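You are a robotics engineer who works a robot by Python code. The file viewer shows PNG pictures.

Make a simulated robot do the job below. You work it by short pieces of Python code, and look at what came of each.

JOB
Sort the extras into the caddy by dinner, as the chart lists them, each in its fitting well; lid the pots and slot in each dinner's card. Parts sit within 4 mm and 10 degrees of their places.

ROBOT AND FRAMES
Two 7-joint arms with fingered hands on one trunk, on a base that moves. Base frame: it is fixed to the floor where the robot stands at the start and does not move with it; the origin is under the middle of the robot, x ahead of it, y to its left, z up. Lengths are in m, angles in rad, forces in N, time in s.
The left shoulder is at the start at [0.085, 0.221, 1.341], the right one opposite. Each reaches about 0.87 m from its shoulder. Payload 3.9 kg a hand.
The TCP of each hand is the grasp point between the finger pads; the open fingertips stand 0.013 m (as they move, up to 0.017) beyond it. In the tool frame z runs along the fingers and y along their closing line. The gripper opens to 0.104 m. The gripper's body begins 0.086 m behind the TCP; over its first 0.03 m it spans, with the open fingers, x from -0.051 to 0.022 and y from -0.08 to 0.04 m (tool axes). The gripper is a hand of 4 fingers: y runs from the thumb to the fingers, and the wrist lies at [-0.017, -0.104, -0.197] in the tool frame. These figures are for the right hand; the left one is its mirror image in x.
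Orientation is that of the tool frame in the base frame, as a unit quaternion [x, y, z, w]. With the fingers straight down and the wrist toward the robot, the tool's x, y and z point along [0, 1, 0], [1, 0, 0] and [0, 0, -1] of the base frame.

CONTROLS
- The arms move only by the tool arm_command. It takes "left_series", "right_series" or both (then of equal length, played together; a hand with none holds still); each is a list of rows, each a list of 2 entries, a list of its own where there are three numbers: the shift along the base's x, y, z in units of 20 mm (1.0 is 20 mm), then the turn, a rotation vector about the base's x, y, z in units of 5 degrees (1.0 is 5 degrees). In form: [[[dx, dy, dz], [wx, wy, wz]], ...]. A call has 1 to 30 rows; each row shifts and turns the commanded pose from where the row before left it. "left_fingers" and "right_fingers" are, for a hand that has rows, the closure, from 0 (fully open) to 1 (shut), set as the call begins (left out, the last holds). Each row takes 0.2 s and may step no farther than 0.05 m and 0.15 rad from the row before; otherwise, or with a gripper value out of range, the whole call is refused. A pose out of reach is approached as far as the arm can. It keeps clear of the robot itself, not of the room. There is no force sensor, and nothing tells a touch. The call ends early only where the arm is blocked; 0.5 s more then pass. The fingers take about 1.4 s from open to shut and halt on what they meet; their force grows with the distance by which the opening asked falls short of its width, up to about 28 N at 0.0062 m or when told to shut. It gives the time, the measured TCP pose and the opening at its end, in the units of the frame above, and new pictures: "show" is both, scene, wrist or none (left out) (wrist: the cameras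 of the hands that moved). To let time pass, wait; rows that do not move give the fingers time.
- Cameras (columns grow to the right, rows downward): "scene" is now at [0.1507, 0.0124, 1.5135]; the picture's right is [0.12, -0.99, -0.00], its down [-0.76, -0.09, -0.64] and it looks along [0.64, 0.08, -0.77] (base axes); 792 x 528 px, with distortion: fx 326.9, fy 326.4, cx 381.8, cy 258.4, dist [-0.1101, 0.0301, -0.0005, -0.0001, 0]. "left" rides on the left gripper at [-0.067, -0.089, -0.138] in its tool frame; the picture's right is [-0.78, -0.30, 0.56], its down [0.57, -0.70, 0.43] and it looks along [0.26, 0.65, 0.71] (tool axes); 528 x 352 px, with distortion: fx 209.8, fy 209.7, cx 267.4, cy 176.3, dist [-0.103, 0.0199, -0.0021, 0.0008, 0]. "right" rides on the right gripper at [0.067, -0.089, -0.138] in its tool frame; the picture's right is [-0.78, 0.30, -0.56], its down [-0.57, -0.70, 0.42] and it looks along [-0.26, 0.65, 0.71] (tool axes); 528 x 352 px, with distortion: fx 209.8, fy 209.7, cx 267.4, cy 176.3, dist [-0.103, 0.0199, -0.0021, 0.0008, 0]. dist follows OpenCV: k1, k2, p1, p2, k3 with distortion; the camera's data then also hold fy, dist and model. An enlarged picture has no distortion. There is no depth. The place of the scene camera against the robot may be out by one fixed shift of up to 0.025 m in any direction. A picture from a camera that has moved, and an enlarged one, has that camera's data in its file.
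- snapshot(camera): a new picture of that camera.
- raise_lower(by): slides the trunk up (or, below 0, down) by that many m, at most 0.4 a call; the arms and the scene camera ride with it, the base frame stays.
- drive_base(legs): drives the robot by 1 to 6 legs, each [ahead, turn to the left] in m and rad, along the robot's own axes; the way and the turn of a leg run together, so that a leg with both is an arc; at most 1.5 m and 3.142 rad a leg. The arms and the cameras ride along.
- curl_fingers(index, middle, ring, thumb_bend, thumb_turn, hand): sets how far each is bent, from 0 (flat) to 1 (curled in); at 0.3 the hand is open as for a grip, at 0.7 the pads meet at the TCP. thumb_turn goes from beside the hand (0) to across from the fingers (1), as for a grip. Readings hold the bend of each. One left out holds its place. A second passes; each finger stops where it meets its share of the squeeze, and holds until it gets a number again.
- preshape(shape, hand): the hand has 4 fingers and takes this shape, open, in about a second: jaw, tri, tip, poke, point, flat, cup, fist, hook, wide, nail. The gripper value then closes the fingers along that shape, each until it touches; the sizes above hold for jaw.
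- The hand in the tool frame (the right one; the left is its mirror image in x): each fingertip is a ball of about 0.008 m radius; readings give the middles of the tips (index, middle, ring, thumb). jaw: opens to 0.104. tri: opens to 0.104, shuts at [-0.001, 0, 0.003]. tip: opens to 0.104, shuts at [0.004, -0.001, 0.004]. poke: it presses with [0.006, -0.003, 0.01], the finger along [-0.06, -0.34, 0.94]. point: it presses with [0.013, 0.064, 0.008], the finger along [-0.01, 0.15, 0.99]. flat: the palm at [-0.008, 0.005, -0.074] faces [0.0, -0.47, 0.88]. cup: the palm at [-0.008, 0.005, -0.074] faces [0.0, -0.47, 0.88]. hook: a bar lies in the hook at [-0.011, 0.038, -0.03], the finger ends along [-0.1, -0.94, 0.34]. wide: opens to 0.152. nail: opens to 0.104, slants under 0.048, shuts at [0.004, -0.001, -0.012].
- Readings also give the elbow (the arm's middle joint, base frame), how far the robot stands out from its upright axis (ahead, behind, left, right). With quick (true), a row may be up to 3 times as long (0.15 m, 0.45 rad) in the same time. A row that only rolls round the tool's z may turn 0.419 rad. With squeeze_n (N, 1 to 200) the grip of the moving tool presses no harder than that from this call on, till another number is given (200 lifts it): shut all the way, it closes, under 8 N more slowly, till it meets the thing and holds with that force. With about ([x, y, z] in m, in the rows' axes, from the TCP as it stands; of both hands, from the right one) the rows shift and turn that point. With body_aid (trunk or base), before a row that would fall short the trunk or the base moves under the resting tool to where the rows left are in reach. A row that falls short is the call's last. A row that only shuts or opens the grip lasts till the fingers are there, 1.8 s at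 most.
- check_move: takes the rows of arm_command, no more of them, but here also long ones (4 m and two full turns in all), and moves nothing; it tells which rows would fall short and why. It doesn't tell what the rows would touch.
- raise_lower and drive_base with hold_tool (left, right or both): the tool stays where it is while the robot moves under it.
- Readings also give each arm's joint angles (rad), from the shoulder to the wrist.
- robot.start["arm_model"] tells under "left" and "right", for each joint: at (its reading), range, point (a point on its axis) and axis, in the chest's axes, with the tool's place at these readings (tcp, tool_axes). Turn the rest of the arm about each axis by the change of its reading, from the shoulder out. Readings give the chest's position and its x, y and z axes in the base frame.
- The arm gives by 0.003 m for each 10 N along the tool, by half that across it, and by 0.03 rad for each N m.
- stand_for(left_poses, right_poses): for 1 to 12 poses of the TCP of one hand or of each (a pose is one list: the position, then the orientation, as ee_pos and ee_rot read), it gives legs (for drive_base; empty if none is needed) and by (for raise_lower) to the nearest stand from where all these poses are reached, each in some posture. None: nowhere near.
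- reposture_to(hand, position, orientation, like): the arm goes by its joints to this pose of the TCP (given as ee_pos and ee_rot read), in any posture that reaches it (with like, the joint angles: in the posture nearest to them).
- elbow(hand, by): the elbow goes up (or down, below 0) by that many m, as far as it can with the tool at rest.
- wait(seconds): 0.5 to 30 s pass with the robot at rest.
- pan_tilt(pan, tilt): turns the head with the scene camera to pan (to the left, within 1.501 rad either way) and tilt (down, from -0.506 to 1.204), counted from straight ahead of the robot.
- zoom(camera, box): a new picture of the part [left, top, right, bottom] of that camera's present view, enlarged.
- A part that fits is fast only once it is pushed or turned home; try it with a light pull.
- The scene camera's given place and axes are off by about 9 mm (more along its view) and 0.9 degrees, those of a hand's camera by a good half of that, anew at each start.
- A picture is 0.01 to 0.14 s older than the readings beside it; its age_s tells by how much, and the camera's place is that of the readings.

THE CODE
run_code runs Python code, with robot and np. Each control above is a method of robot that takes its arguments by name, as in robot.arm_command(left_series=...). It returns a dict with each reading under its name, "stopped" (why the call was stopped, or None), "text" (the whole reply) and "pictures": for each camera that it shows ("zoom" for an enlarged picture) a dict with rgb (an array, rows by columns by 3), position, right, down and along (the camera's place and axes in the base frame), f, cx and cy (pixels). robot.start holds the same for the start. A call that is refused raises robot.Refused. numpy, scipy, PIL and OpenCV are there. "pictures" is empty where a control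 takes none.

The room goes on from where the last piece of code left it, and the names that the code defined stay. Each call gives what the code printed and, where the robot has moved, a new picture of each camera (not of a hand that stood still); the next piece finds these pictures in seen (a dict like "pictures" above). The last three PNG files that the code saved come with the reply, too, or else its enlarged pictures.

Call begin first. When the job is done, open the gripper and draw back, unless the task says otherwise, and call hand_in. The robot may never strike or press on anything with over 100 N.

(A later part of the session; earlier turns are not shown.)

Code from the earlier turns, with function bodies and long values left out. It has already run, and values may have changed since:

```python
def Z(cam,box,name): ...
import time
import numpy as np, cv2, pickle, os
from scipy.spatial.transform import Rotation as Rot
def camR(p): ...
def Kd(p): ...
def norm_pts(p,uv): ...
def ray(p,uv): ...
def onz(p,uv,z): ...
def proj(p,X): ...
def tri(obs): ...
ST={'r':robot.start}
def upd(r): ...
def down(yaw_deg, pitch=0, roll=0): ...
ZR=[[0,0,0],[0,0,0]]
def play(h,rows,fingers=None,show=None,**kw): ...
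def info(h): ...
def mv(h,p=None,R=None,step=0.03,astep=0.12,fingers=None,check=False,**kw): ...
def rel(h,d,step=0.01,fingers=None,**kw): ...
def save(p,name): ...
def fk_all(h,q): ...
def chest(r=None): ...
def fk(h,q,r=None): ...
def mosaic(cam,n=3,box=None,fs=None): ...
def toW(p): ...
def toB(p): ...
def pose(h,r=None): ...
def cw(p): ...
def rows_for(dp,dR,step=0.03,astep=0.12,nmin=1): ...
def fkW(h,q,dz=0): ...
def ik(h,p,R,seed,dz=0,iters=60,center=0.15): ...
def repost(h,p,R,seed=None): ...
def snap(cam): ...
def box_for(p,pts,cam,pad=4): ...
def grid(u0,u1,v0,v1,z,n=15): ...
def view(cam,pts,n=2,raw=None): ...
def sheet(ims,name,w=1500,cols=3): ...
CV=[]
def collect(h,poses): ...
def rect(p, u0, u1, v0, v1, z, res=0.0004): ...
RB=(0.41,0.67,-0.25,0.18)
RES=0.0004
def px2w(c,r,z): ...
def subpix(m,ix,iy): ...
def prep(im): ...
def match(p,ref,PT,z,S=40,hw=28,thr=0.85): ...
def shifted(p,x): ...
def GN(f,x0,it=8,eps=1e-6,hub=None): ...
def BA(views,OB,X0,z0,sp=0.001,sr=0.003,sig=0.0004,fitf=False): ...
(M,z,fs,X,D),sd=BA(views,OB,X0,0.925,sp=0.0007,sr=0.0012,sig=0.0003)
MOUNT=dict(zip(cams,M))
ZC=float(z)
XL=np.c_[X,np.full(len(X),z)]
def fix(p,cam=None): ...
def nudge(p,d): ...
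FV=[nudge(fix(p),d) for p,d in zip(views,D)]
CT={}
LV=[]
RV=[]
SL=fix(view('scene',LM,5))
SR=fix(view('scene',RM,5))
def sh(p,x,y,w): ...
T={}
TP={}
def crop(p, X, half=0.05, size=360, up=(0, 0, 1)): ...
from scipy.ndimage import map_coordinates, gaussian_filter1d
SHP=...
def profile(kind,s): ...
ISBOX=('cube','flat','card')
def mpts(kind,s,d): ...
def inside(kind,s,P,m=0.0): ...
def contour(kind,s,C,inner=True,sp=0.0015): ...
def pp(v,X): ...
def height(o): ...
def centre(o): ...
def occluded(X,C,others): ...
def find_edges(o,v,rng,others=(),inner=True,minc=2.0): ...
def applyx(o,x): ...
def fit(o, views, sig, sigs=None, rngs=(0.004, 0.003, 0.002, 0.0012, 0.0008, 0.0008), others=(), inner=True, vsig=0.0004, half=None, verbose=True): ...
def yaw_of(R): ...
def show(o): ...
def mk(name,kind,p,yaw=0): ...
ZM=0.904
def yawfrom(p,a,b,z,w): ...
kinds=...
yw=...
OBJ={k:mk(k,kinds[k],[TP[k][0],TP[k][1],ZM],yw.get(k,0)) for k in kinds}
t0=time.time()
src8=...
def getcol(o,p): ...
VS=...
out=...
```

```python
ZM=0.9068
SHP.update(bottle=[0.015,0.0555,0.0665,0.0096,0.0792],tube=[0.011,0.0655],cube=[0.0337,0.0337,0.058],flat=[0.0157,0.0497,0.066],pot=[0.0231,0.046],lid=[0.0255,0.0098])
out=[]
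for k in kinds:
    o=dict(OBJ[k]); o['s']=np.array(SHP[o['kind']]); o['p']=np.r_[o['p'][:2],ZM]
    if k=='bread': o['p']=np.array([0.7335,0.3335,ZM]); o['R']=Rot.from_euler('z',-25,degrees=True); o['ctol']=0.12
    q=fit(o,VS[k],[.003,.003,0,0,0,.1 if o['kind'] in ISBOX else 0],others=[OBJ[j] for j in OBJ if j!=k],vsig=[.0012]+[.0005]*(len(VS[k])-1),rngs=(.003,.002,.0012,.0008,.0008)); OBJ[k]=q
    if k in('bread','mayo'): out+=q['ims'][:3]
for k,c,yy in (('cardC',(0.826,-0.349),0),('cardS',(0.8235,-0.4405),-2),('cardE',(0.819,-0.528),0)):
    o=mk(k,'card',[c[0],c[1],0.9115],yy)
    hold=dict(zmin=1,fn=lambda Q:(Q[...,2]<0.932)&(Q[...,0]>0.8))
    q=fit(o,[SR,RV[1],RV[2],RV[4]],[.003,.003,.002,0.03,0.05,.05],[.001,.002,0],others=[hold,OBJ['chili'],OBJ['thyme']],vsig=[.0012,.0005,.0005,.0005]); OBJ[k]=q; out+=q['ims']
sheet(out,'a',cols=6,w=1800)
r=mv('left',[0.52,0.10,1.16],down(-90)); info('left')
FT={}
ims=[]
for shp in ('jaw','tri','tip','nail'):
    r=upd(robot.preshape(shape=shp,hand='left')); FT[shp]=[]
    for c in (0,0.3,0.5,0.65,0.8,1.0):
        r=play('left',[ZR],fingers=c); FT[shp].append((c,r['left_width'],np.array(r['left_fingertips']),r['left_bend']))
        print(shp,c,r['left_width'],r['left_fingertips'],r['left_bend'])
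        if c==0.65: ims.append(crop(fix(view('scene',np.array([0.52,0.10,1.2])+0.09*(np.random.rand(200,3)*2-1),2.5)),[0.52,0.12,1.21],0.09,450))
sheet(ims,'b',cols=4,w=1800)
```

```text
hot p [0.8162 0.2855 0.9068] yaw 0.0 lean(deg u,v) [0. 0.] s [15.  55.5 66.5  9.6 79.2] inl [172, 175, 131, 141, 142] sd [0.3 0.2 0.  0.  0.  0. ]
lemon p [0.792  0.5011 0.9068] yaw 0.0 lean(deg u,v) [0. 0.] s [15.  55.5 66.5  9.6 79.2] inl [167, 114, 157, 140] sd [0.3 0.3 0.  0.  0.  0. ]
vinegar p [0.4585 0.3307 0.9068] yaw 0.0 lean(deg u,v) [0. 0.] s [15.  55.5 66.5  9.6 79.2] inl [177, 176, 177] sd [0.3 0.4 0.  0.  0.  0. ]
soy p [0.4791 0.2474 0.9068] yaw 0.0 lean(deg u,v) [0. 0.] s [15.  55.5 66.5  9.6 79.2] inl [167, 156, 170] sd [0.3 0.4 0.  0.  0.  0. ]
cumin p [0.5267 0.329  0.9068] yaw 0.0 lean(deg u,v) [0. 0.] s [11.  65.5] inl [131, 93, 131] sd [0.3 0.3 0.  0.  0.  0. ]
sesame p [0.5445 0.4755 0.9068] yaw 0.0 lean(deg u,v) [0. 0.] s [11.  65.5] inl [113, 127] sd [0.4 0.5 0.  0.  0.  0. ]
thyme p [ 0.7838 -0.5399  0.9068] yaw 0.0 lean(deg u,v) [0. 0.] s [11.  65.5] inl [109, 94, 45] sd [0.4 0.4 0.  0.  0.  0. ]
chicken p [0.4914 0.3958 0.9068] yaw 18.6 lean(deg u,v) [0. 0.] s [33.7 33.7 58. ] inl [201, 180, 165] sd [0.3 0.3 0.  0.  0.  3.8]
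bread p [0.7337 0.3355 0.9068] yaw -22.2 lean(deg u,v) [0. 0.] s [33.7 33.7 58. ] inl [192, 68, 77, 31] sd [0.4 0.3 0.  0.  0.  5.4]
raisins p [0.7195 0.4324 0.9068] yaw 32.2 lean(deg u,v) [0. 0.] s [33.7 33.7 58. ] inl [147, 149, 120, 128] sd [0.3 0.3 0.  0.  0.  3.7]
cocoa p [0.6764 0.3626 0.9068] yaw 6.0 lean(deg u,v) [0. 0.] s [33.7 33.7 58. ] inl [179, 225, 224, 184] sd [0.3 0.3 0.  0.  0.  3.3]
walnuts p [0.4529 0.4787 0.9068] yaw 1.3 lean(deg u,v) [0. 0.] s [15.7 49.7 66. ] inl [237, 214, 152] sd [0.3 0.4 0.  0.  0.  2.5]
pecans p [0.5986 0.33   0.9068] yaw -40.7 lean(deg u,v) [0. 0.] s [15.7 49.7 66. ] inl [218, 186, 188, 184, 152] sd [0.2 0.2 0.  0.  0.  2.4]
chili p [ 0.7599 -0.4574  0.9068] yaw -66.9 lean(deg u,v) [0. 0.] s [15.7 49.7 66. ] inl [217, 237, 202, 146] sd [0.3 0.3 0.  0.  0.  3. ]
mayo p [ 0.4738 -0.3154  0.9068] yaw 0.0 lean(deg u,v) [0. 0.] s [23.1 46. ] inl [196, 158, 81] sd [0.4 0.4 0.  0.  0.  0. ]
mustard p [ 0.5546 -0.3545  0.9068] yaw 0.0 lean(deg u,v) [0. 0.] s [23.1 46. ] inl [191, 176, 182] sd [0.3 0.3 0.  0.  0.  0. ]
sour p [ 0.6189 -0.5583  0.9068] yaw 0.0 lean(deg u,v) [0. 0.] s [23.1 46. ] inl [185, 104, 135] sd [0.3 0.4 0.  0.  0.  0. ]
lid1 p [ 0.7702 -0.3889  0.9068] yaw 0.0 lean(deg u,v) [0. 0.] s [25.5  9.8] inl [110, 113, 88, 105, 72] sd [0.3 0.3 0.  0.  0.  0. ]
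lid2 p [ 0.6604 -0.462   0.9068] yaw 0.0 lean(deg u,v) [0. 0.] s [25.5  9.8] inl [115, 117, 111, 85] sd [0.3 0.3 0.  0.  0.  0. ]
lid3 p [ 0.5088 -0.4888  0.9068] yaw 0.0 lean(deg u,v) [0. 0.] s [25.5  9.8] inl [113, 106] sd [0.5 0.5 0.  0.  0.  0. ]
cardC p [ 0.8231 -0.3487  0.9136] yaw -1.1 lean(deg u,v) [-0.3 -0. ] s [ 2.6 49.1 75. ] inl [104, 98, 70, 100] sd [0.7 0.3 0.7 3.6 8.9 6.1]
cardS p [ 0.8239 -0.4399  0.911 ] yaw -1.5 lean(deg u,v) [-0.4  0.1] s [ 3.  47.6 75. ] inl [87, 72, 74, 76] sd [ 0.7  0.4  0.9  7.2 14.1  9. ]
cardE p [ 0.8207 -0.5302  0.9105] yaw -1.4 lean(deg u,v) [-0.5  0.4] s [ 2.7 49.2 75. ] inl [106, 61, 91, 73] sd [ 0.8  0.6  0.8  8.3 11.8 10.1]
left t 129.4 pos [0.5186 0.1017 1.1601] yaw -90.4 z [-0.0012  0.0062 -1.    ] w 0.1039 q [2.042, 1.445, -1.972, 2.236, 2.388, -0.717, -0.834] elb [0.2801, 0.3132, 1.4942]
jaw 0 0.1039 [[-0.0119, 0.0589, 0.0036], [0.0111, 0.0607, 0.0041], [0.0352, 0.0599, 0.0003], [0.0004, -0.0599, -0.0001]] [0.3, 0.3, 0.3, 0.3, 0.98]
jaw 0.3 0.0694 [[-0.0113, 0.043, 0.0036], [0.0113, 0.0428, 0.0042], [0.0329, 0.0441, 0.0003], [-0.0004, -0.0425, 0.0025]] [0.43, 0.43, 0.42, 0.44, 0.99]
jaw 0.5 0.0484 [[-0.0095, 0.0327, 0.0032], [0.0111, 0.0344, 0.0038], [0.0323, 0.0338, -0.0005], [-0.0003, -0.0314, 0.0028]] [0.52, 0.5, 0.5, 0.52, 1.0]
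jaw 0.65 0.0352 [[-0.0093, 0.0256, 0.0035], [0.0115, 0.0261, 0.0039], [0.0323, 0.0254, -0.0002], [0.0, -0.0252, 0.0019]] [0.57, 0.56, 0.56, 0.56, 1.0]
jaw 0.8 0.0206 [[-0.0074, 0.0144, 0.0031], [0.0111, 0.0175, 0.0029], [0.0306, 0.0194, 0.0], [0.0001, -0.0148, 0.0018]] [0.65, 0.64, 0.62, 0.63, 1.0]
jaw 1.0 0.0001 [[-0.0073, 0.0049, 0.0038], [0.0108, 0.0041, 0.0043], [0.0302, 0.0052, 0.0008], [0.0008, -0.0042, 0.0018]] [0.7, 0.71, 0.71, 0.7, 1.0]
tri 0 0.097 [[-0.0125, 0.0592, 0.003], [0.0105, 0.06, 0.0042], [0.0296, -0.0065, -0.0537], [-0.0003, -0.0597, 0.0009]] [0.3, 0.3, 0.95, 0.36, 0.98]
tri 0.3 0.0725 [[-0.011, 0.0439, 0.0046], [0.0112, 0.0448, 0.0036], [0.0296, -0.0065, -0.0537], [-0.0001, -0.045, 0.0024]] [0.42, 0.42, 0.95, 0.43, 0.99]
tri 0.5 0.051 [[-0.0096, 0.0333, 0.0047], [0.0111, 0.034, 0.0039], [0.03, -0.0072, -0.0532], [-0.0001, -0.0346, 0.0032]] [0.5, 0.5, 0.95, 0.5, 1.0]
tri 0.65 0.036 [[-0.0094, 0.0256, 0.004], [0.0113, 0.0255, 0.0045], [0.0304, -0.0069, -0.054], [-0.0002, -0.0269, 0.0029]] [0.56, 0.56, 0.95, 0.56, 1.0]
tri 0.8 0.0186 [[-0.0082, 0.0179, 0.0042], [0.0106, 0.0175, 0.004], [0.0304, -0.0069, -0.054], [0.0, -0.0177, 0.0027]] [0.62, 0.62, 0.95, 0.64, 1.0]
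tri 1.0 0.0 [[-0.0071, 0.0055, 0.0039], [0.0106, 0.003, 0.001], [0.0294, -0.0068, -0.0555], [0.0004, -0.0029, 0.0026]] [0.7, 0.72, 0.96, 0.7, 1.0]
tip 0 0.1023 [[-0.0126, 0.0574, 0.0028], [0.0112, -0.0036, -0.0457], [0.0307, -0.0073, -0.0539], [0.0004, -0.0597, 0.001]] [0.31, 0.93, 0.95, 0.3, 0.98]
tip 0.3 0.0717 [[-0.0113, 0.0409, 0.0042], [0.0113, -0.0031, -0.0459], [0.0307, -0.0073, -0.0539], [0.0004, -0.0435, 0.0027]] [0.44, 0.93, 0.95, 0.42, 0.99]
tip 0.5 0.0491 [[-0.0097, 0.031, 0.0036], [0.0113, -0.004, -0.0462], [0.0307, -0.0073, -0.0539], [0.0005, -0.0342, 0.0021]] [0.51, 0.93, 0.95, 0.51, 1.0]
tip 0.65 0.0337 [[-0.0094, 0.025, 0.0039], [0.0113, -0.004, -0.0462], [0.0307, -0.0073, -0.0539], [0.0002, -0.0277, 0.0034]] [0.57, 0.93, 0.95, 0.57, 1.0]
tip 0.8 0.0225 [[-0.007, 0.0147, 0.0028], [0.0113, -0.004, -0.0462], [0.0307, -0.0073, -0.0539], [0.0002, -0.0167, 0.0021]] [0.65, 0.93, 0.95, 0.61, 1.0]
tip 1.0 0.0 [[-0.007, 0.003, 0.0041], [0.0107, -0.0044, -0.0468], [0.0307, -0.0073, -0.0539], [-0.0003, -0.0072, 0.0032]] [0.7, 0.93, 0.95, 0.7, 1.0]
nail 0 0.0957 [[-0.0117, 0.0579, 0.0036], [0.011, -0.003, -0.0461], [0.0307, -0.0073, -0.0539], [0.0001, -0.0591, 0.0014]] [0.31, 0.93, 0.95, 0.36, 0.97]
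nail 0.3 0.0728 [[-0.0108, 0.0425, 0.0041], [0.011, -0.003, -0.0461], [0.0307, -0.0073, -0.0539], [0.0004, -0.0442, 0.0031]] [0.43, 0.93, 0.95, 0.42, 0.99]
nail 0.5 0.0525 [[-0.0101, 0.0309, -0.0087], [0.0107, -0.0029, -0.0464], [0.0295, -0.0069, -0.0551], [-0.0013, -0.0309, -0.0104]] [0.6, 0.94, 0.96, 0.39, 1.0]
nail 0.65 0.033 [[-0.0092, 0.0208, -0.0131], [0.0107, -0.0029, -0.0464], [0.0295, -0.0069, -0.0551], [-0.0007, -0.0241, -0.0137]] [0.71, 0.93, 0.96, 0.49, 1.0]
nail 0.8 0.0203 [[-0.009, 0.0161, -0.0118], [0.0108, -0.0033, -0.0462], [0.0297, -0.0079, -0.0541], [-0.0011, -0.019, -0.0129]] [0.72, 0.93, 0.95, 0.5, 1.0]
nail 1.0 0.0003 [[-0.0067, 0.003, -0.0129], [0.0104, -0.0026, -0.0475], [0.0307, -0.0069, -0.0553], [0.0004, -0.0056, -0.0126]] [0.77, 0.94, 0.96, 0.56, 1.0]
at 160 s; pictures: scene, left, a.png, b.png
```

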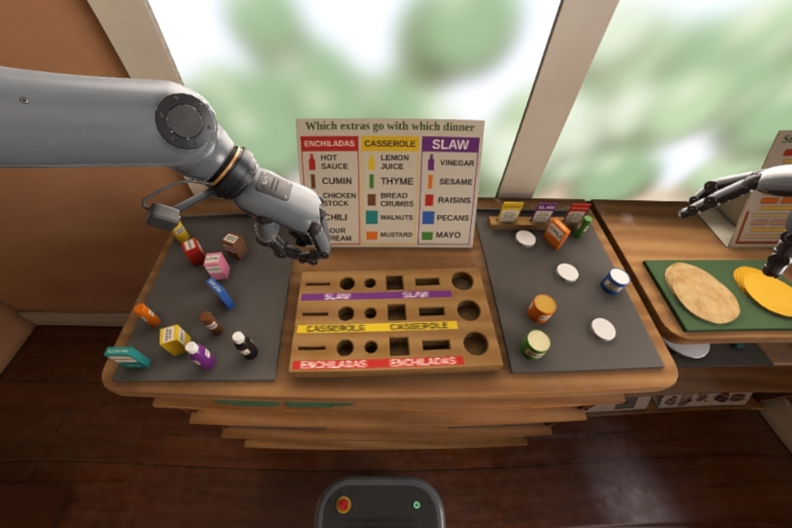

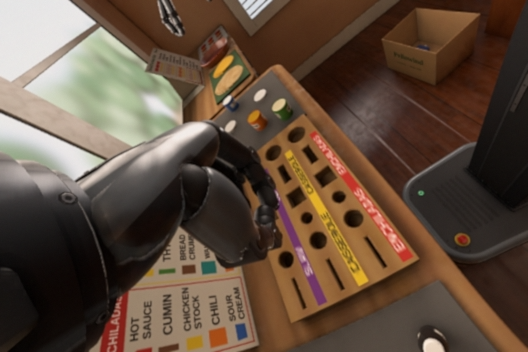

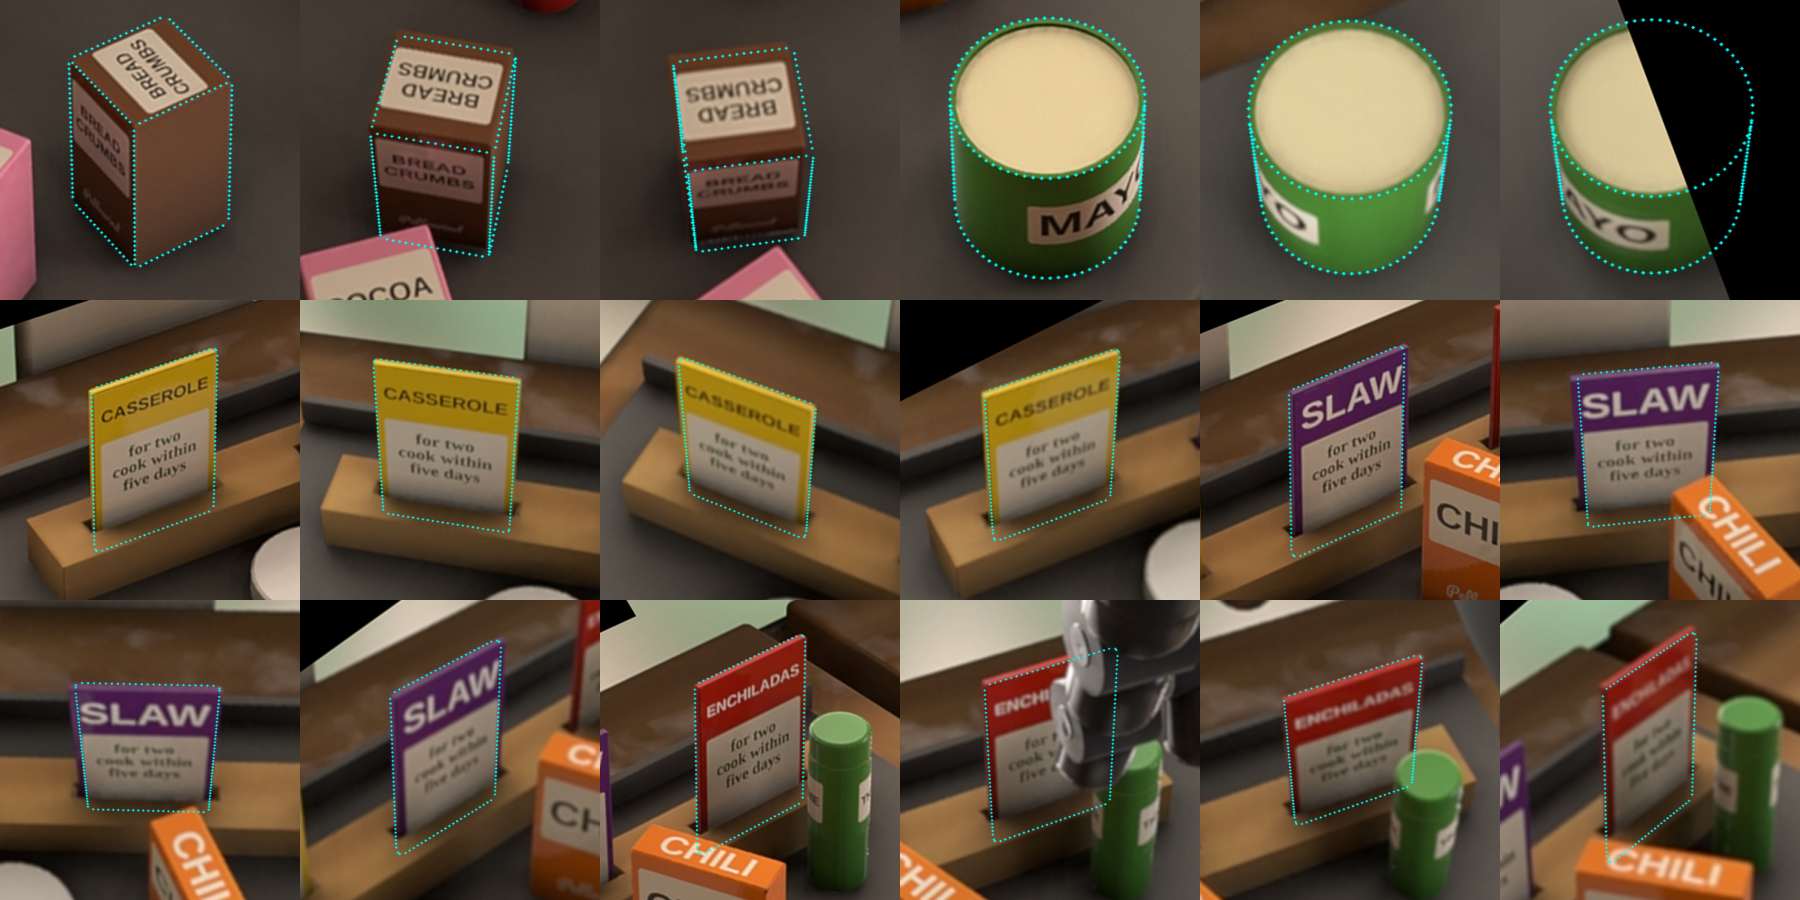

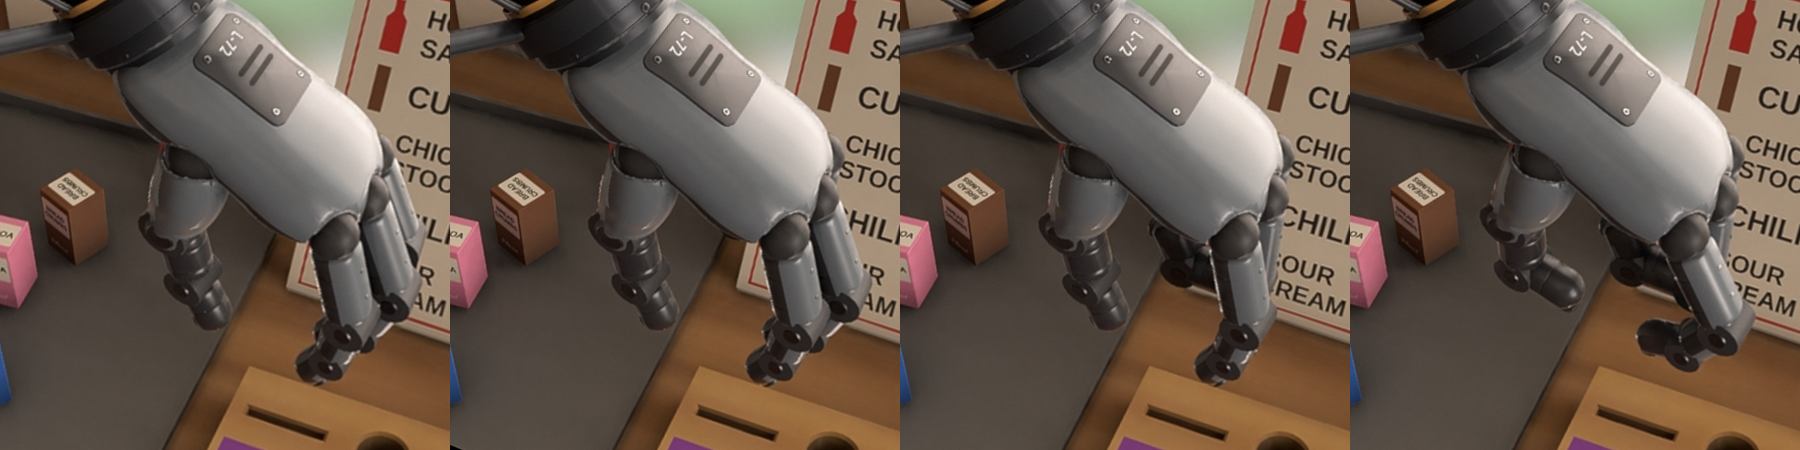

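```python
r=upd(robot.preshape(shape='tri',hand='left'))
r=mv('left',[0.58,0.10,1.12],down(0),fingers=0.55); info('left')
print(mv('right',[0.66,-0.14,1.10],down(80,25),check=True))
r=mv('right',[0.64,-0.14,1.10],down(80,25)); info('right')
def look(cam,X,half=0.06,n=None):
    raw=snap(cam); X=np.array(X,float); g=np.random.RandomState(0).randn(300,3); g=X+half*g/np.linalg.norm(g,axis=1)[:,None]
    rawf=fix(raw,cam); bx=box_for(rawf,g,cam,1)
    if n: return fix(mosaic(cam,n,bx))
    p=dict(robot.zoom(camera=cam,box=[int(round(v)) for v in bx])['pictures']['zoom']); p['cam']=cam; p['rd']={k:v for k,v in ST['r'].items() if k not in('pictures','text')}
    return fix(p)
def tips(h,r=None):
    r=r or ST['r']; t,R=pose(h,r); return t+R.apply(np.array(r[h+'_fingertips']))
def toolplane(p,h,x=0.0,half=0.09,res=0.00025):
    t,R=pose(h); ys=np.arange(-half,half,res); zs=np.arange(-0.13,0.03,res); Y,Zz=np.meshgrid(ys,zs)
    Pw=t+R.apply(np.c_[np.full(Y.size,x),Y.ravel(),Zz.ravel()]); a=pp(p,Pw).astype(np.float32).reshape(*Y.shape,2)
    im=cv2.remap(p['rgb'],a[...,0],a[...,1],cv2.INTER_CUBIC)
    for k in np.arange(-0.08,0.081,0.01): cv2.line(im,(int((k+half)/res),0),(int((k+half)/res),2000),(0,255,255) if abs(k)<1e-6 else (0,110,110),1)
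    for k in np.arange(-0.12,0.021,0.01): cv2.line(im,(0,int((k+.13)/res)),(2000,int((k+.13)/res)),(0,255,255) if abs(k)<1e-6 else (0,110,110),1)
    for f in ST['r'][h+'_fingertips']: cv2.circle(im,(int((f[1]+half)/res),int((f[2]+.13)/res)),int(.008/res),(255,0,0),1)
    return im
ims=[]
for c in (0.4,0.75):
    r=play('left',[ZR],fingers=c); print(r['left_width'],r['left_fingertips'])
    p=look('right',pose('left')[0]+[0,0,0.04],0.09,3); ims.append(toolplane(p,'left',-0.005))
print(p['position'])
sheet(ims,'a',cols=2,w=1440)
```

```text
left t 163.7 pos [0.5819 0.0995 1.1206] yaw 0.4 z [ 0.  0. -1.] w 0.047 q [1.885, 1.272, -2.066, 2.412, 0.806, -1.025, 1.836] elb [0.3321, 0.2949, 1.4688]
every row is in reach
right fingertips at the last pose, as now bent (base frame): [[0.749, -0.103, 1.124], [0.772, -0.1, 1.124], [0.796, -0.1, 1.128], [0.769, -0.211, 1.076]]
right t 167.1 pos [ 0.6406 -0.1382  1.1005] yaw 80.0 z [ 0.0759  0.4132 -0.9075] w 0.1038 q [1.206, 1.265, -1.302, 1.67, 2.667, -0.771, -1.344] elb [0.5221, -0.5473, 1.3546]
0.0607 [[-0.0099, 0.0387, 0.0035], [0.0107, 0.0391, 0.003], [0.0302, -0.0079, -0.0543], [0.0003, -0.0399, 0.0029]]
0.0231 [[-0.0085, 0.0211, 0.0037], [0.0112, 0.0205, 0.0043], [0.0302, -0.0079, -0.0543], [0.0005, -0.021, 0.003]]
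[ 0.5493 -0.2585  1.1875]
at 169 s; pictures: scene, right, left, a.png
```

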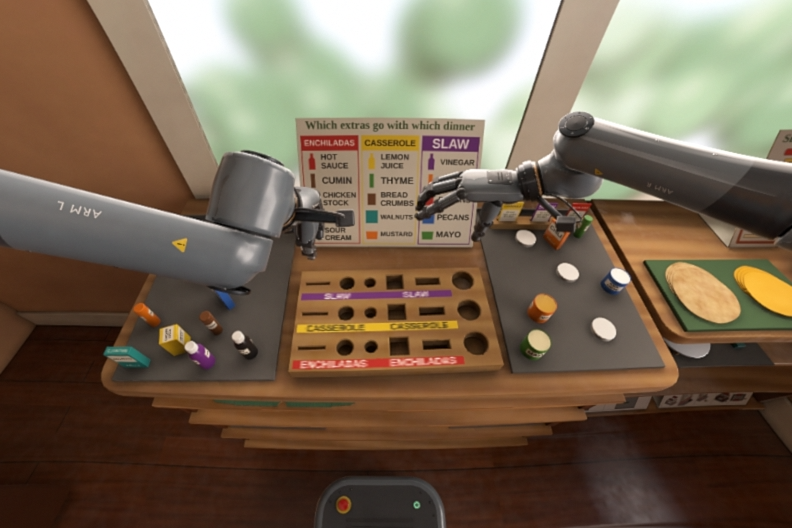

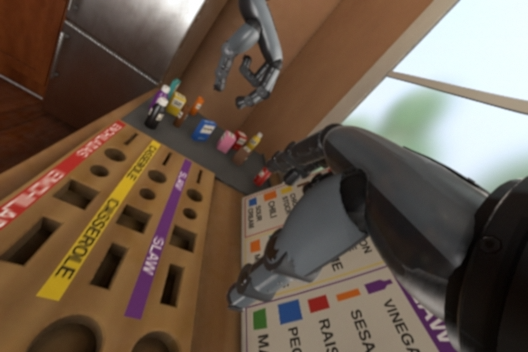

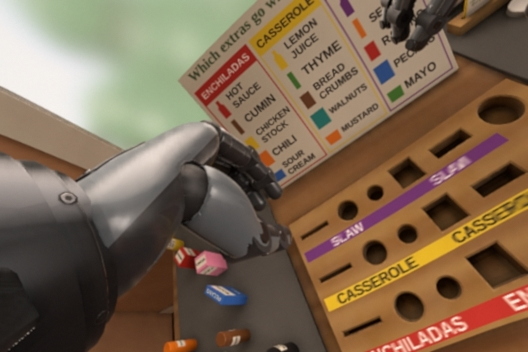

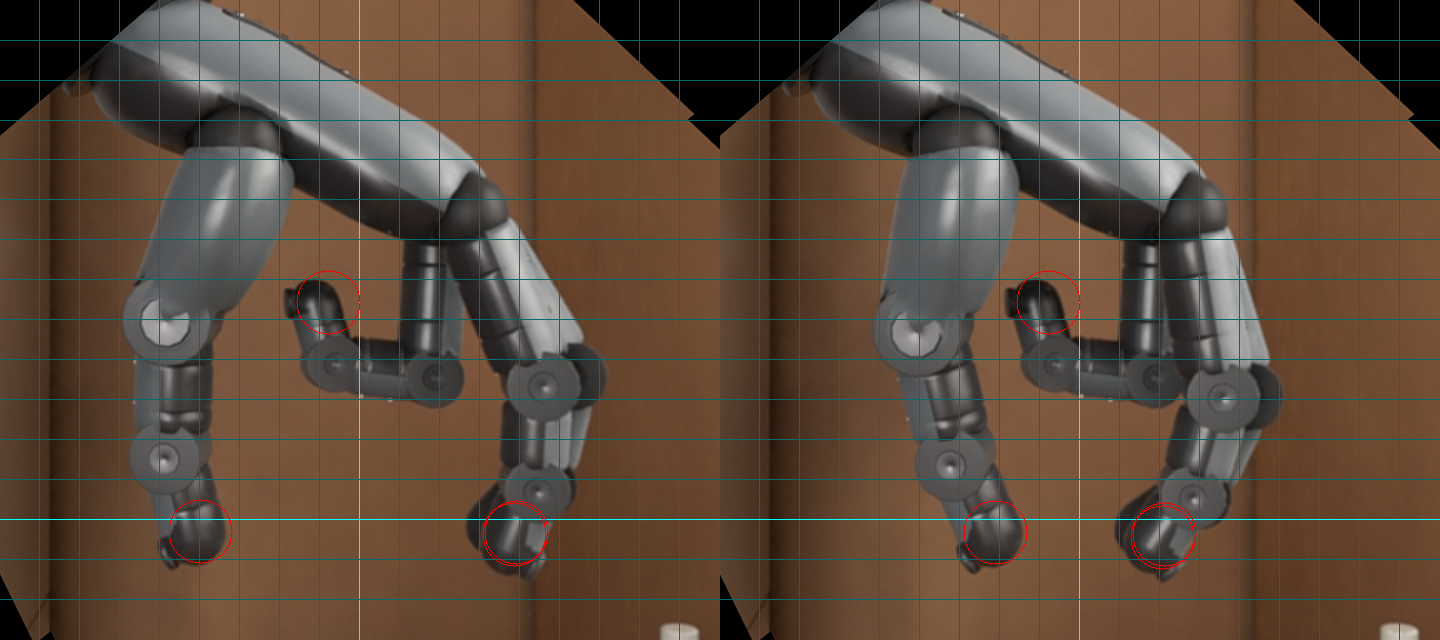

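```python
CY=np.radians(0.71); CR=Rot.from_euler('z',CY); CO=np.array([0.67-760*0.00025,0.17-865*0.00025,0.934])
def cad(a,b,z=0): return CO+CR.apply([a,b,z])
def rect2(p,a0,a1,b0,b1,z,res):
    A,B=np.meshgrid(np.arange(a1,a0,-res),np.arange(b1,b0,-res),indexing='ij'); Pw=CO+CR.apply(np.c_[A.ravel(),B.ravel(),np.full(A.size,z)])
    m=pp(p,Pw).astype(np.float32).reshape(*A.shape,2); return cv2.remap(p['rgb'],np.clip(m[...,0],-1e4,1e4),np.clip(m[...,1],-1e4,1e4),cv2.INTER_CUBIC)
def edgemap(z,rows=(0,1,2)):
    acc=[]
    for p in FV:
        for k in rows:
            im=rect2(p,k*0.074-0.03,k*0.074+0.03,-0.18,0.20,z,0.0002).astype(np.float32); g=np.log(cv2.GaussianBlur(im.mean(-1),(0,0),1.2)+8)
            e=np.hypot(cv2.Sobel(g,cv2.CV_32F,1,0),cv2.Sobel(g,cv2.CV_32F,0,1)); e=np.minimum(e,0.25); e[cv2.erode((im.sum(-1)>0).astype(np.uint8),np.ones((9,9)))==0]=np.nan; acc.append(e)
    return np.nanmean(acc,0)
E0=edgemap(0.0); E1=edgemap(-0.002)
Ed=[edgemap(z) for z in(-0.020,-0.023,-0.026)]
im=np.vstack([E0,E1]+Ed); save(np.clip(im/0.22*255,0,255).astype(np.uint8),'a'); print(im.shape)
```

```text
(1500, 1900)
at 169 s; pictures: a.png
```

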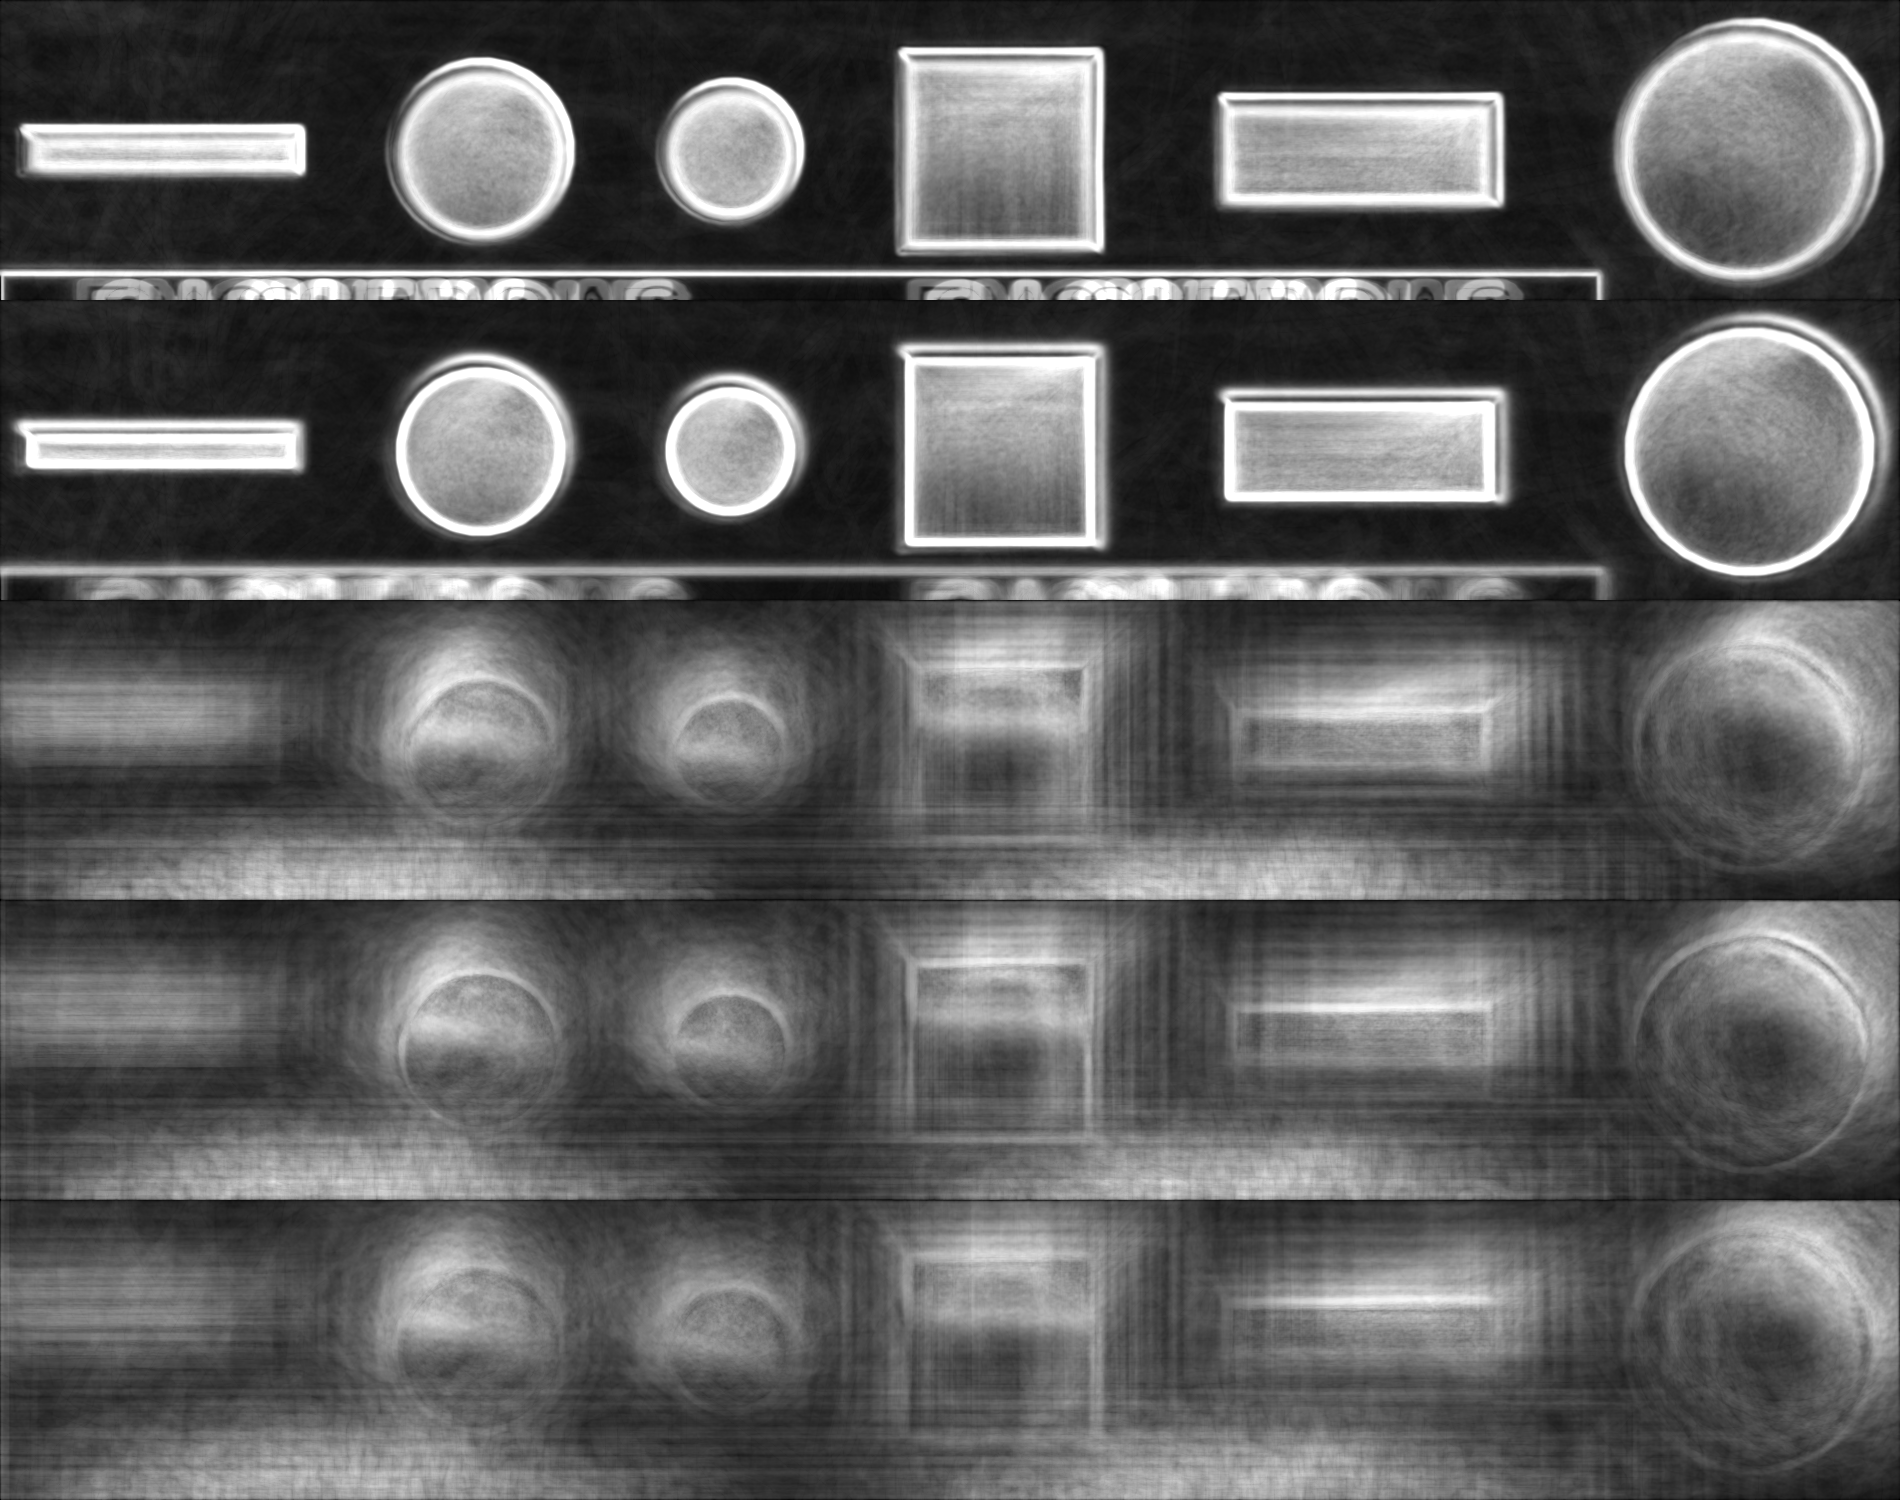

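```python
src9='''
WB=dict(card=0.1674,bottle=0.1038,tube=0.0538,cube=-0.0001,flat=-0.072,pot=-0.1499); ZF=0.910; ZT=0.934
ROW=dict(hot=0,cumin=0,chicken=0,chili=0,sour=0,cardE=0,lemon=1,thyme=1,bread=1,walnuts=1,mustard=1,cardC=1,vinegar=2,sesame=2,raisins=2,pecans=2,mayo=2,cardS=2)
def well(k): return cad(ROW[k]*0.074-0.0001,WB[OBJ[k]['kind']])
def pnp(p,sp=0.0008,sr=0.0015,S=10,verbose=False):
    im=prep(rect(p,*RB,ZC)); im=cv2.copyMakeBorder(im,60,60,60,60,cv2.BORDER_CONSTANT); X=[];O=[]; hw=24
    for (c,r) in PT2:
        T=REFP[r-hw:r+hw+1,c-hw:c+hw+1]; Wn=im[60+r-hw-S:60+r+hw+S+1,60+c-hw-S:60+c+hw+S+1]
        m=cv2.matchTemplate(Wn,T,cv2.TM_CCOEFF_NORMED); iy,ix=np.unravel_index(m.argmax(),m.shape); s=subpix(m,ix,iy)
        if m.max()>0.93 and s: X.append(px2w(c,r,ZC)); O.append(px2w(c+s[0]-S,r+s[1]-S,ZC))
    if len(X)<3:
        if verbose: print('pnp: too few',len(X))
        o=dict(p); o['npnp']=0; return o
    X=np.array(X); R=camR(p); O=(np.array(O)-p['position'])@R; O/=np.linalg.norm(O,axis=1)[:,None]; dist=np.linalg.norm(X-p['position'],axis=1)[:,None]
    def f(x):
        Xc=(X-p['position']-x[:3])@(Rot.from_rotvec(x[3:]).as_matrix()@R); Xc/=np.linalg.norm(Xc,axis=1)[:,None]
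        return np.r_[((Xc-O)*dist/0.00015).ravel(),x[:3]/sp,x[3:]/sr]
    x,sd=GN(f,np.zeros(6),hub=2.0); o=nudge(p,x); o['npnp']=len(X); o['dpnp']=x
    if verbose: print('pnp',p.get('cam'),len(X),np.round(x*1000,1),'rms %.2f'%(np.sqrt(np.mean(f(x)[:-6]**2))*0.15))
    return o
def hand_spheres(h,g,shape='tri'):
    S=[]
    def seg(a,b,ra,rb):
        for t in np.linspace(0,1,5): S.append(np.r_[np.array(a)*(1-t)+np.array(b)*t,ra*(1-t)+rb*t])
    seg((0,-g,.003),(0,-(.013+.9*g),-.015),.008,.011); seg((0,-(.013+.9*g),-.015),(0,-(.033+.38*g),-.048),.011,.014); seg((0,-(.033+.38*g),-.048),(-.005,-.03,-.095),.014,.018); S.append([0,-g-.006,.009,.004])
    for x,dy,x2 in ((-.010,0,-.014),(.011,.006,.011),(.032,0,.034)):
        if (shape=='tri' and x>.03) or (shape=='tip' and x>0):
            seg((x,-.007,-.052),(x,-.006,-.036),.008,.009); seg((x,-.006,-.036),(x,.02,-.033),.009,.009); continue
        seg((x,g,.004),(x,.010+.9*g,-.007),.008,.0095); seg((x,.010+.9*g,-.007),(x2,.024+.56*g+dy,-.032),.0095,.011); seg((x2,.024+.56*g+dy,-.032),(x2,.03,-.078),.011,.011); S.append([x,g+.003,.011,.004])
    S=np.array(S)
    if h=='right': S[:,0]*=-1
    return S
def sdist(o,P):
    Q=(P-o['p'])@o['R'].as_matrix(); s=o['s']
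    if o['kind'] in ISBOX: d=np.abs(Q-[0,0,s[2]/2])-np.array(s)/2; return np.linalg.norm(np.maximum(d,0),axis=1)+np.minimum(d.max(1),0)
    def cyl(r,z0,z1): d=np.c_[np.hypot(Q[:,0],Q[:,1])-r,np.abs(Q[:,2]-(z0+z1)/2)-(z1-z0)/2]; return np.linalg.norm(np.maximum(d,0),axis=1)+np.minimum(d.max(1),0)
    return np.minimum(cyl(s[0],0,s[1]+.004),cyl(s[3],0,s[4])) if o['kind']=='bottle' else cyl(s[0],0,s[1])
def clearance(h,t,R,gap,skip=(),shape='tri',objs=None):
    S=hand_spheres(h,gap/2+.008,shape); P=np.array(t)+R.apply(S[:,:3]); objs=objs or OBJ
    return min(((sdist(o,P)-S[:,3]).min(),k) for k,o in objs.items() if k not in skip)
GH=dict(bottle=0.047,tube=0.0535,cube=0.046,flat=0.054,pot=0.038,card=0.063,lid=0.0095)
def gwidth(o,yaw):
    if o['kind'] in ISBOX:
        d=o['R'].inv().apply([np.cos(np.radians(yaw)),np.sin(np.radians(yaw)),0]); return abs(d[0])*o['s'][0]+abs(d[1])*o['s'][1]
    return 2*o['s'][0]
def goff(h,o):
    r=o['s'][0]+.008; y=0 if o['kind'] in ISBOX else (r-np.sqrt(r*r-.0103**2))/2
    return np.array([0.0005 if h=='left' else -0.0005,y,0.0035])
def gpose(h,o,R,gh=None): return o['p']+[0,0,gh or GH[o['kind']]]-R.apply(goff(h,o))
'''
open('h9.py','w').write(src9); exec(src9)
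st=np.array([rect(p,*RB,ZC) for p in FV]).astype(np.float32); st[st.sum(-1)==0]=np.nan
REF=np.nan_to_num(np.nanmedian(st,0)).astype(np.uint8); REFP=prep(REF)
# label patch centres in the new reference
def w2px(X): return int(round((RB[3]-X[1])/RES)),int(round((RB[1]-X[0])/RES))
PT2=[w2px(x) for x in XL]
for i in (0,5,13,20): _=pnp(fix(CV[i]),verbose=True); print('  BA',np.round(D[i]*1000,1))
for k in ROW:
    o=OBJ[k]; h='left' if o['p'][1]>0 else 'right'; s=''
    ys=range(-105,106,15) if o['kind'] not in ISBOX else [(yaw_of(o['R'])+a+180)%360-180 for a in((0,90,180,270) if o['kind']=='cube' else (0,180))]
    for y in ys:
        c,n=clearance(h,gpose(h,o,down(y)),down(y),gwidth(o,y)+0.016,skip=[k]); s+=' %d:%d'%(y,c*1000)
    print(k,s)
```

```text
pnp left 36 [ 0.4 -0.4 -0.5 -0.4 -0.5 -1.5] rms 0.04
  BA [ 0.7 -0.1 -0.6 -1.2  0.2 -1.7]
pnp left 18 [ 0.2 -0.1  0.9 -0.6 -0.1  0.4] rms 0.03
  BA [ 0.2 -0.   0.9 -0.8 -0.1  0.5]
pnp left 25 [-0.3  0.1 -0.6 -1.2  0.3  0.6] rms 0.05
  BA [-0.2  0.1 -0.7 -1.4  0.6  0.3]
pnp right 16 [ 0.5 -0.2 -0.3 -1.2  0.3 -1.6] rms 0.03
  BA [ 0.5  0.1 -0.2 -1.9  0.4 -1.8]
hot  -105:62 -90:51 -75:42 -60:34 -45:29 -30:26 -15:26 0:31 15:40 30:47 45:45 60:45 75:42 90:40 105:36
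cumin  -105:22 -90:15 -75:12 -60:13 -45:8 -30:5 -15:8 0:6 15:8 30:14 45:22 60:22 75:16 90:14 105:15
chicken  18:25 108:10 -161:17 -71:9
chili  -66:27 113:24
sour  -105:36 -90:41 -75:49 -60:59 -45:60 -30:58 -15:61 0:58 15:50 30:42 45:38 60:38 75:38 90:39 105:43
cardE  -1:2 178:-1
lemon  -105:35 -90:41 -75:48 -60:58 -45:68 -30:62 -15:51 0:41 15:32 30:28 45:29 60:33 75:40 90:48 105:47
thyme  -105:13 -90:18 -75:10 -60:1 -45:-8 -30:-10 -15:-10 0:-10 15:-10 30:-10 45:-9 60:-3 75:2 90:2 105:5
bread  -22:-7 67:19 157:-2 -112:34
walnuts  1:35 -178:35
mustard  -105:37 -90:38 -75:36 -60:24 -45:14 -30:9 -15:10 0:17 15:28 30:40 45:52 60:59 75:49 90:37 105:26
cardC  -1:36 178:51
vinegar  -105:3 -90:12 -75:20 -60:18 -45:16 -30:8 -15:4 0:8 15:7 30:7 45:0 60:4 75:1 90:3 105:12
sesame  -105:28 -90:31 -75:37 -60:46 -45:45 -30:39 -15:35 0:33 15:35 30:30 45:25 60:25 75:30 90:38 105:45
raisins  32:18 122:31 -147:10 -57:25
pecans  -40:29 139:21
mayo  -105:49 -90:37 -75:26 -60:17 -45:12 -30:12 -15:11 0:13 15:21 30:31 45:33 60:36 75:37 90:38 105:36
cardS  -1:12 178:8
at 169 s; pictures: none, as the robot has not moved
```

```python
src10='''
def campose(h,t,R):
    Rc=(R*CT[h][1]).as_matrix(); return dict(position=np.array(t)+R.apply(CT[h][0]),right=Rc[:,0],down=Rc[:,1],along=Rc[:,2],f=209.8,fy=209.7,cx=267.4,cy=176.3,dist=np.array([-0.103,0.0199,-0.0021,0.0008,0]))
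CMD={}
LOG=[]
def go(h,p=None,R=None,step=0.03,astep=0.12,fingers=None,sync=False,chk=True,**kw):
    # move from the tracked commanded pose
    if sync or h not in CMD: CMD[h]=pose(h)
    p0,Rc=CMD[h]; p=p0 if p is None else np.array(p,float); R=Rc if R is None else R
    rows=rows_for(p-p0,R*Rc.inv(),step,astep)
    if chk and (np.linalg.norm(p-p0)>0.012 or (R*Rc.inv()).magnitude()>0.05):
        t=robot.check_move(**{h+'_series':rows[:30]})['text']
        if 'every row is in reach' not in t: raise RuntimeError(t)
    r=play(h,rows,fingers,**kw); CMD[h]=(p,R); t,Rm=pose(h); e=np.r_[(t-p)*1000,np.degrees((Rm*R.inv()).as_rotvec())]; LOG.append((h,p,e))
    print(' go',h,np.round(p,4),'err',np.round(e,1),'w',r[h+'_width'])
    if r.get('stopped'): CMD.pop(h); raise RuntimeError(r['stopped'])
    return r
def gor(h,d,step=0.01,**kw): return go(h,CMD[h][0]+np.array(d,float),step=step,**kw)
def clos(w): return float(np.clip(1-w/0.104,0,1))
def handballs(h,r=None,shape='tri'):
    r=r or ST['r']; f=np.array(r[h+'_fingertips']); g=(f[0,1]-f[3,1])/2; S=hand_spheres(h,g,shape); S[:,1]+=(f[0,1]+f[3,1])/2*np.clip(1+S[:,2]/0.08,0,1); t,R=pose(h,r)
    return [dict(ball=t+R.apply(s[:3]),r=s[3]+0.0015) for s in S]
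def others(k,near=0.2): return [o for j,o in OBJ.items() if j!=k and np.linalg.norm(o['p']-OBJ[k]['p'])<near]
def refit(h,k,extra=()):
    o=OBJ[k]; p=look(h,centre(o),0.055)
    q=fit(o,[p]+list(extra),[.002,.002,0,0,0,.04 if o['kind'] in ISBOX else 0],others=others(k)+handballs(h),vsig=0.0001,rngs=(.003,.002,.0012,.0008,.0008)); print('  shift',np.round((q['p']-o['p'])*1000,1)); return q
'''
open('h10.py','w').write(src10); exec(src10)
for yaw,pit in((-50,0),(-60,15),(-70,15),(-80,25)):
    c=campose('left',[0.58,0.05,1.09],down(yaw,pit)); print(yaw,pit,c['position'],proj(c,[well('mayo'),well('sour')]).round().tolist())
go('right',[0.56,-0.30,1.10],down(30))
r=upd(robot.preshape(shape='tri',hand='right'))
k='mayo'; o=OBJ[k]; Rg=down(30); g=gpose('right',o,Rg)
go('right',g+[0,0,0.05],Rg,fingers=clos(0.064))
go('left',[0.58,0.05,1.09],down(-55,10))
q=refit('right',k); save(q['ims'][0],'a')
```

```text
-50 0 [0.4706 0.0786 1.2298] [[330.0, 111.0], [419.0, 95.0]]
-60 15 [0.4607 0.1258 1.2012] [[330.0, 148.0], [410.0, 122.0]]
-70 15 [0.4757 0.1454 1.2012] [[312.0, 158.0], [383.0, 126.0]]
-80 25 [0.4908 0.1792 1.1777] [[309.0, 188.0], [373.0, 152.0]]
 go right [ 0.56 -0.3   1.1 ] err [ 0.3 -0.5  2.3 -0.2 -0.   0.4] w 0.1038
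 go right [ 0.4728 -0.3154  0.9983] err [-0.2 -0.2  1.1  0.   0.   0.4] w 0.0658
 go left [0.58 0.05 1.09] err [-0.7 -0.8 -1.7  0.3 -0.2 -0.4] w 0.0238
mayo p [ 0.4736 -0.3154  0.9068] yaw 0.0 lean(deg u,v) [0. 0.] s [23.1 46. ] inl [164] sd [0.2 0.1 0.  0.  0.  0. ]
  shift [-0.2  0.1  0. ]
at 176 s; pictures: scene, right, left, a.png
```

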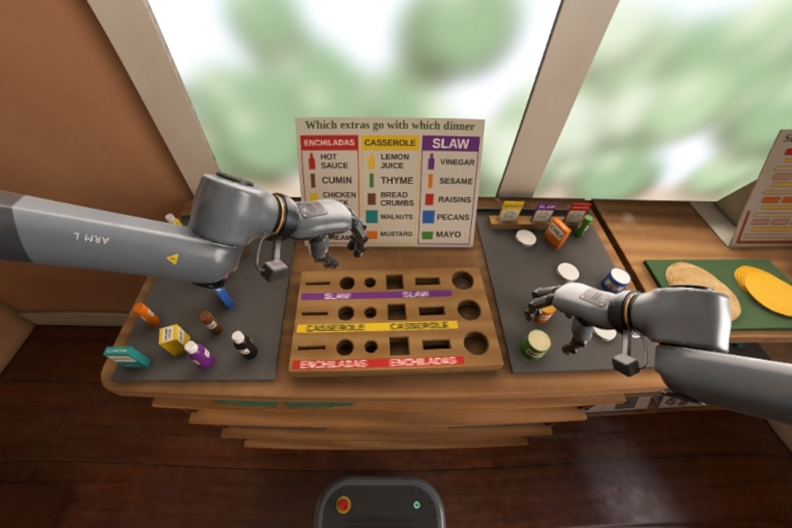

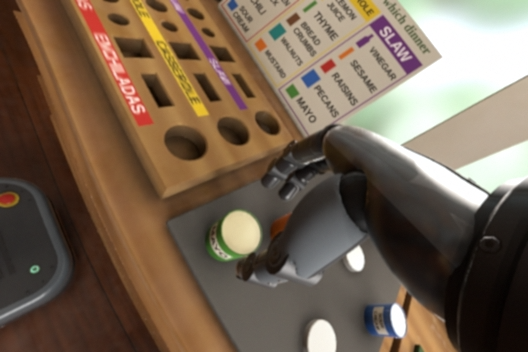

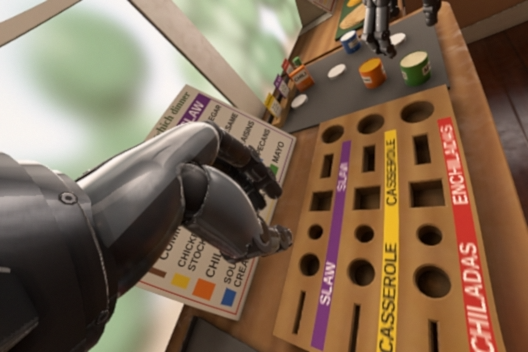

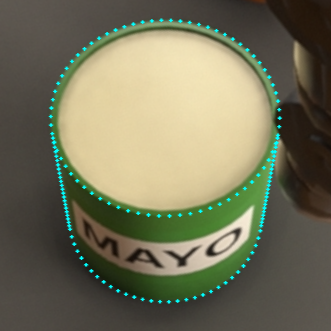

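```python
def trim(h,gain=0.5):
    # pull the tracked commanded pose toward the reading (free air only)
    t,R=pose(h); p,Rc=CMD[h]; CMD[h]=(p+gain*(t-p),Rot.from_rotvec(gain*(R*Rc.inv()).as_rotvec())*Rc)
OBJ[k]=q; g=gpose('right',q,Rg); trim('right')
go('right',g,Rg,step=0.012)
p1=look('right',centre(q),0.055); p2=look('left',centre(q),0.055)
print(tips('right'))
r=go('right',fingers=1.0,squeeze_n=8); print(r['right_fingertips'])
r=go('right'); print(r['right_fingertips'],r['time_s'])
p3=look('right',centre(q),0.055); p4=look('left',centre(q),0.055)
sheet([crop(p,centre(q),0.05,450) for p in(p1,p2,p3,p4)],'a',cols=4,w=1800)
```

```text
go right [ 0.4726 -0.3154  0.9483] err [-0.2  0.1  1.3  0.   0.   0.4] w 0.0659
[[ 0.5017 -0.2862  0.9454]
 [ 0.5125 -0.3044  0.9457]
 [ 0.4813 -0.3445  1.0028]
 [ 0.4372 -0.3364  0.9465]]
 go right [ 0.4726 -0.3154  0.9483] err [-0.2  0.1  1.3 -0.2 -0.   0.4] w 0.0373
[[0.0088, 0.0243, 0.0036], [-0.0113, 0.0239, 0.0045], [-0.0296, -0.0068, -0.0588], [-0.0001, -0.0316, 0.0034]]
 go right [ 0.4726 -0.3154  0.9483] err [-0.2  0.1  1.3 -0.2 -0.   0.4] w 0.0371
[[0.0088, 0.0243, 0.0036], [-0.0113, 0.0239, 0.0045], [-0.0303, -0.0073, -0.0609], [-0.0001, -0.0316, 0.0034]] 180.0
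at 180 s; pictures: scene, right, a.png
```

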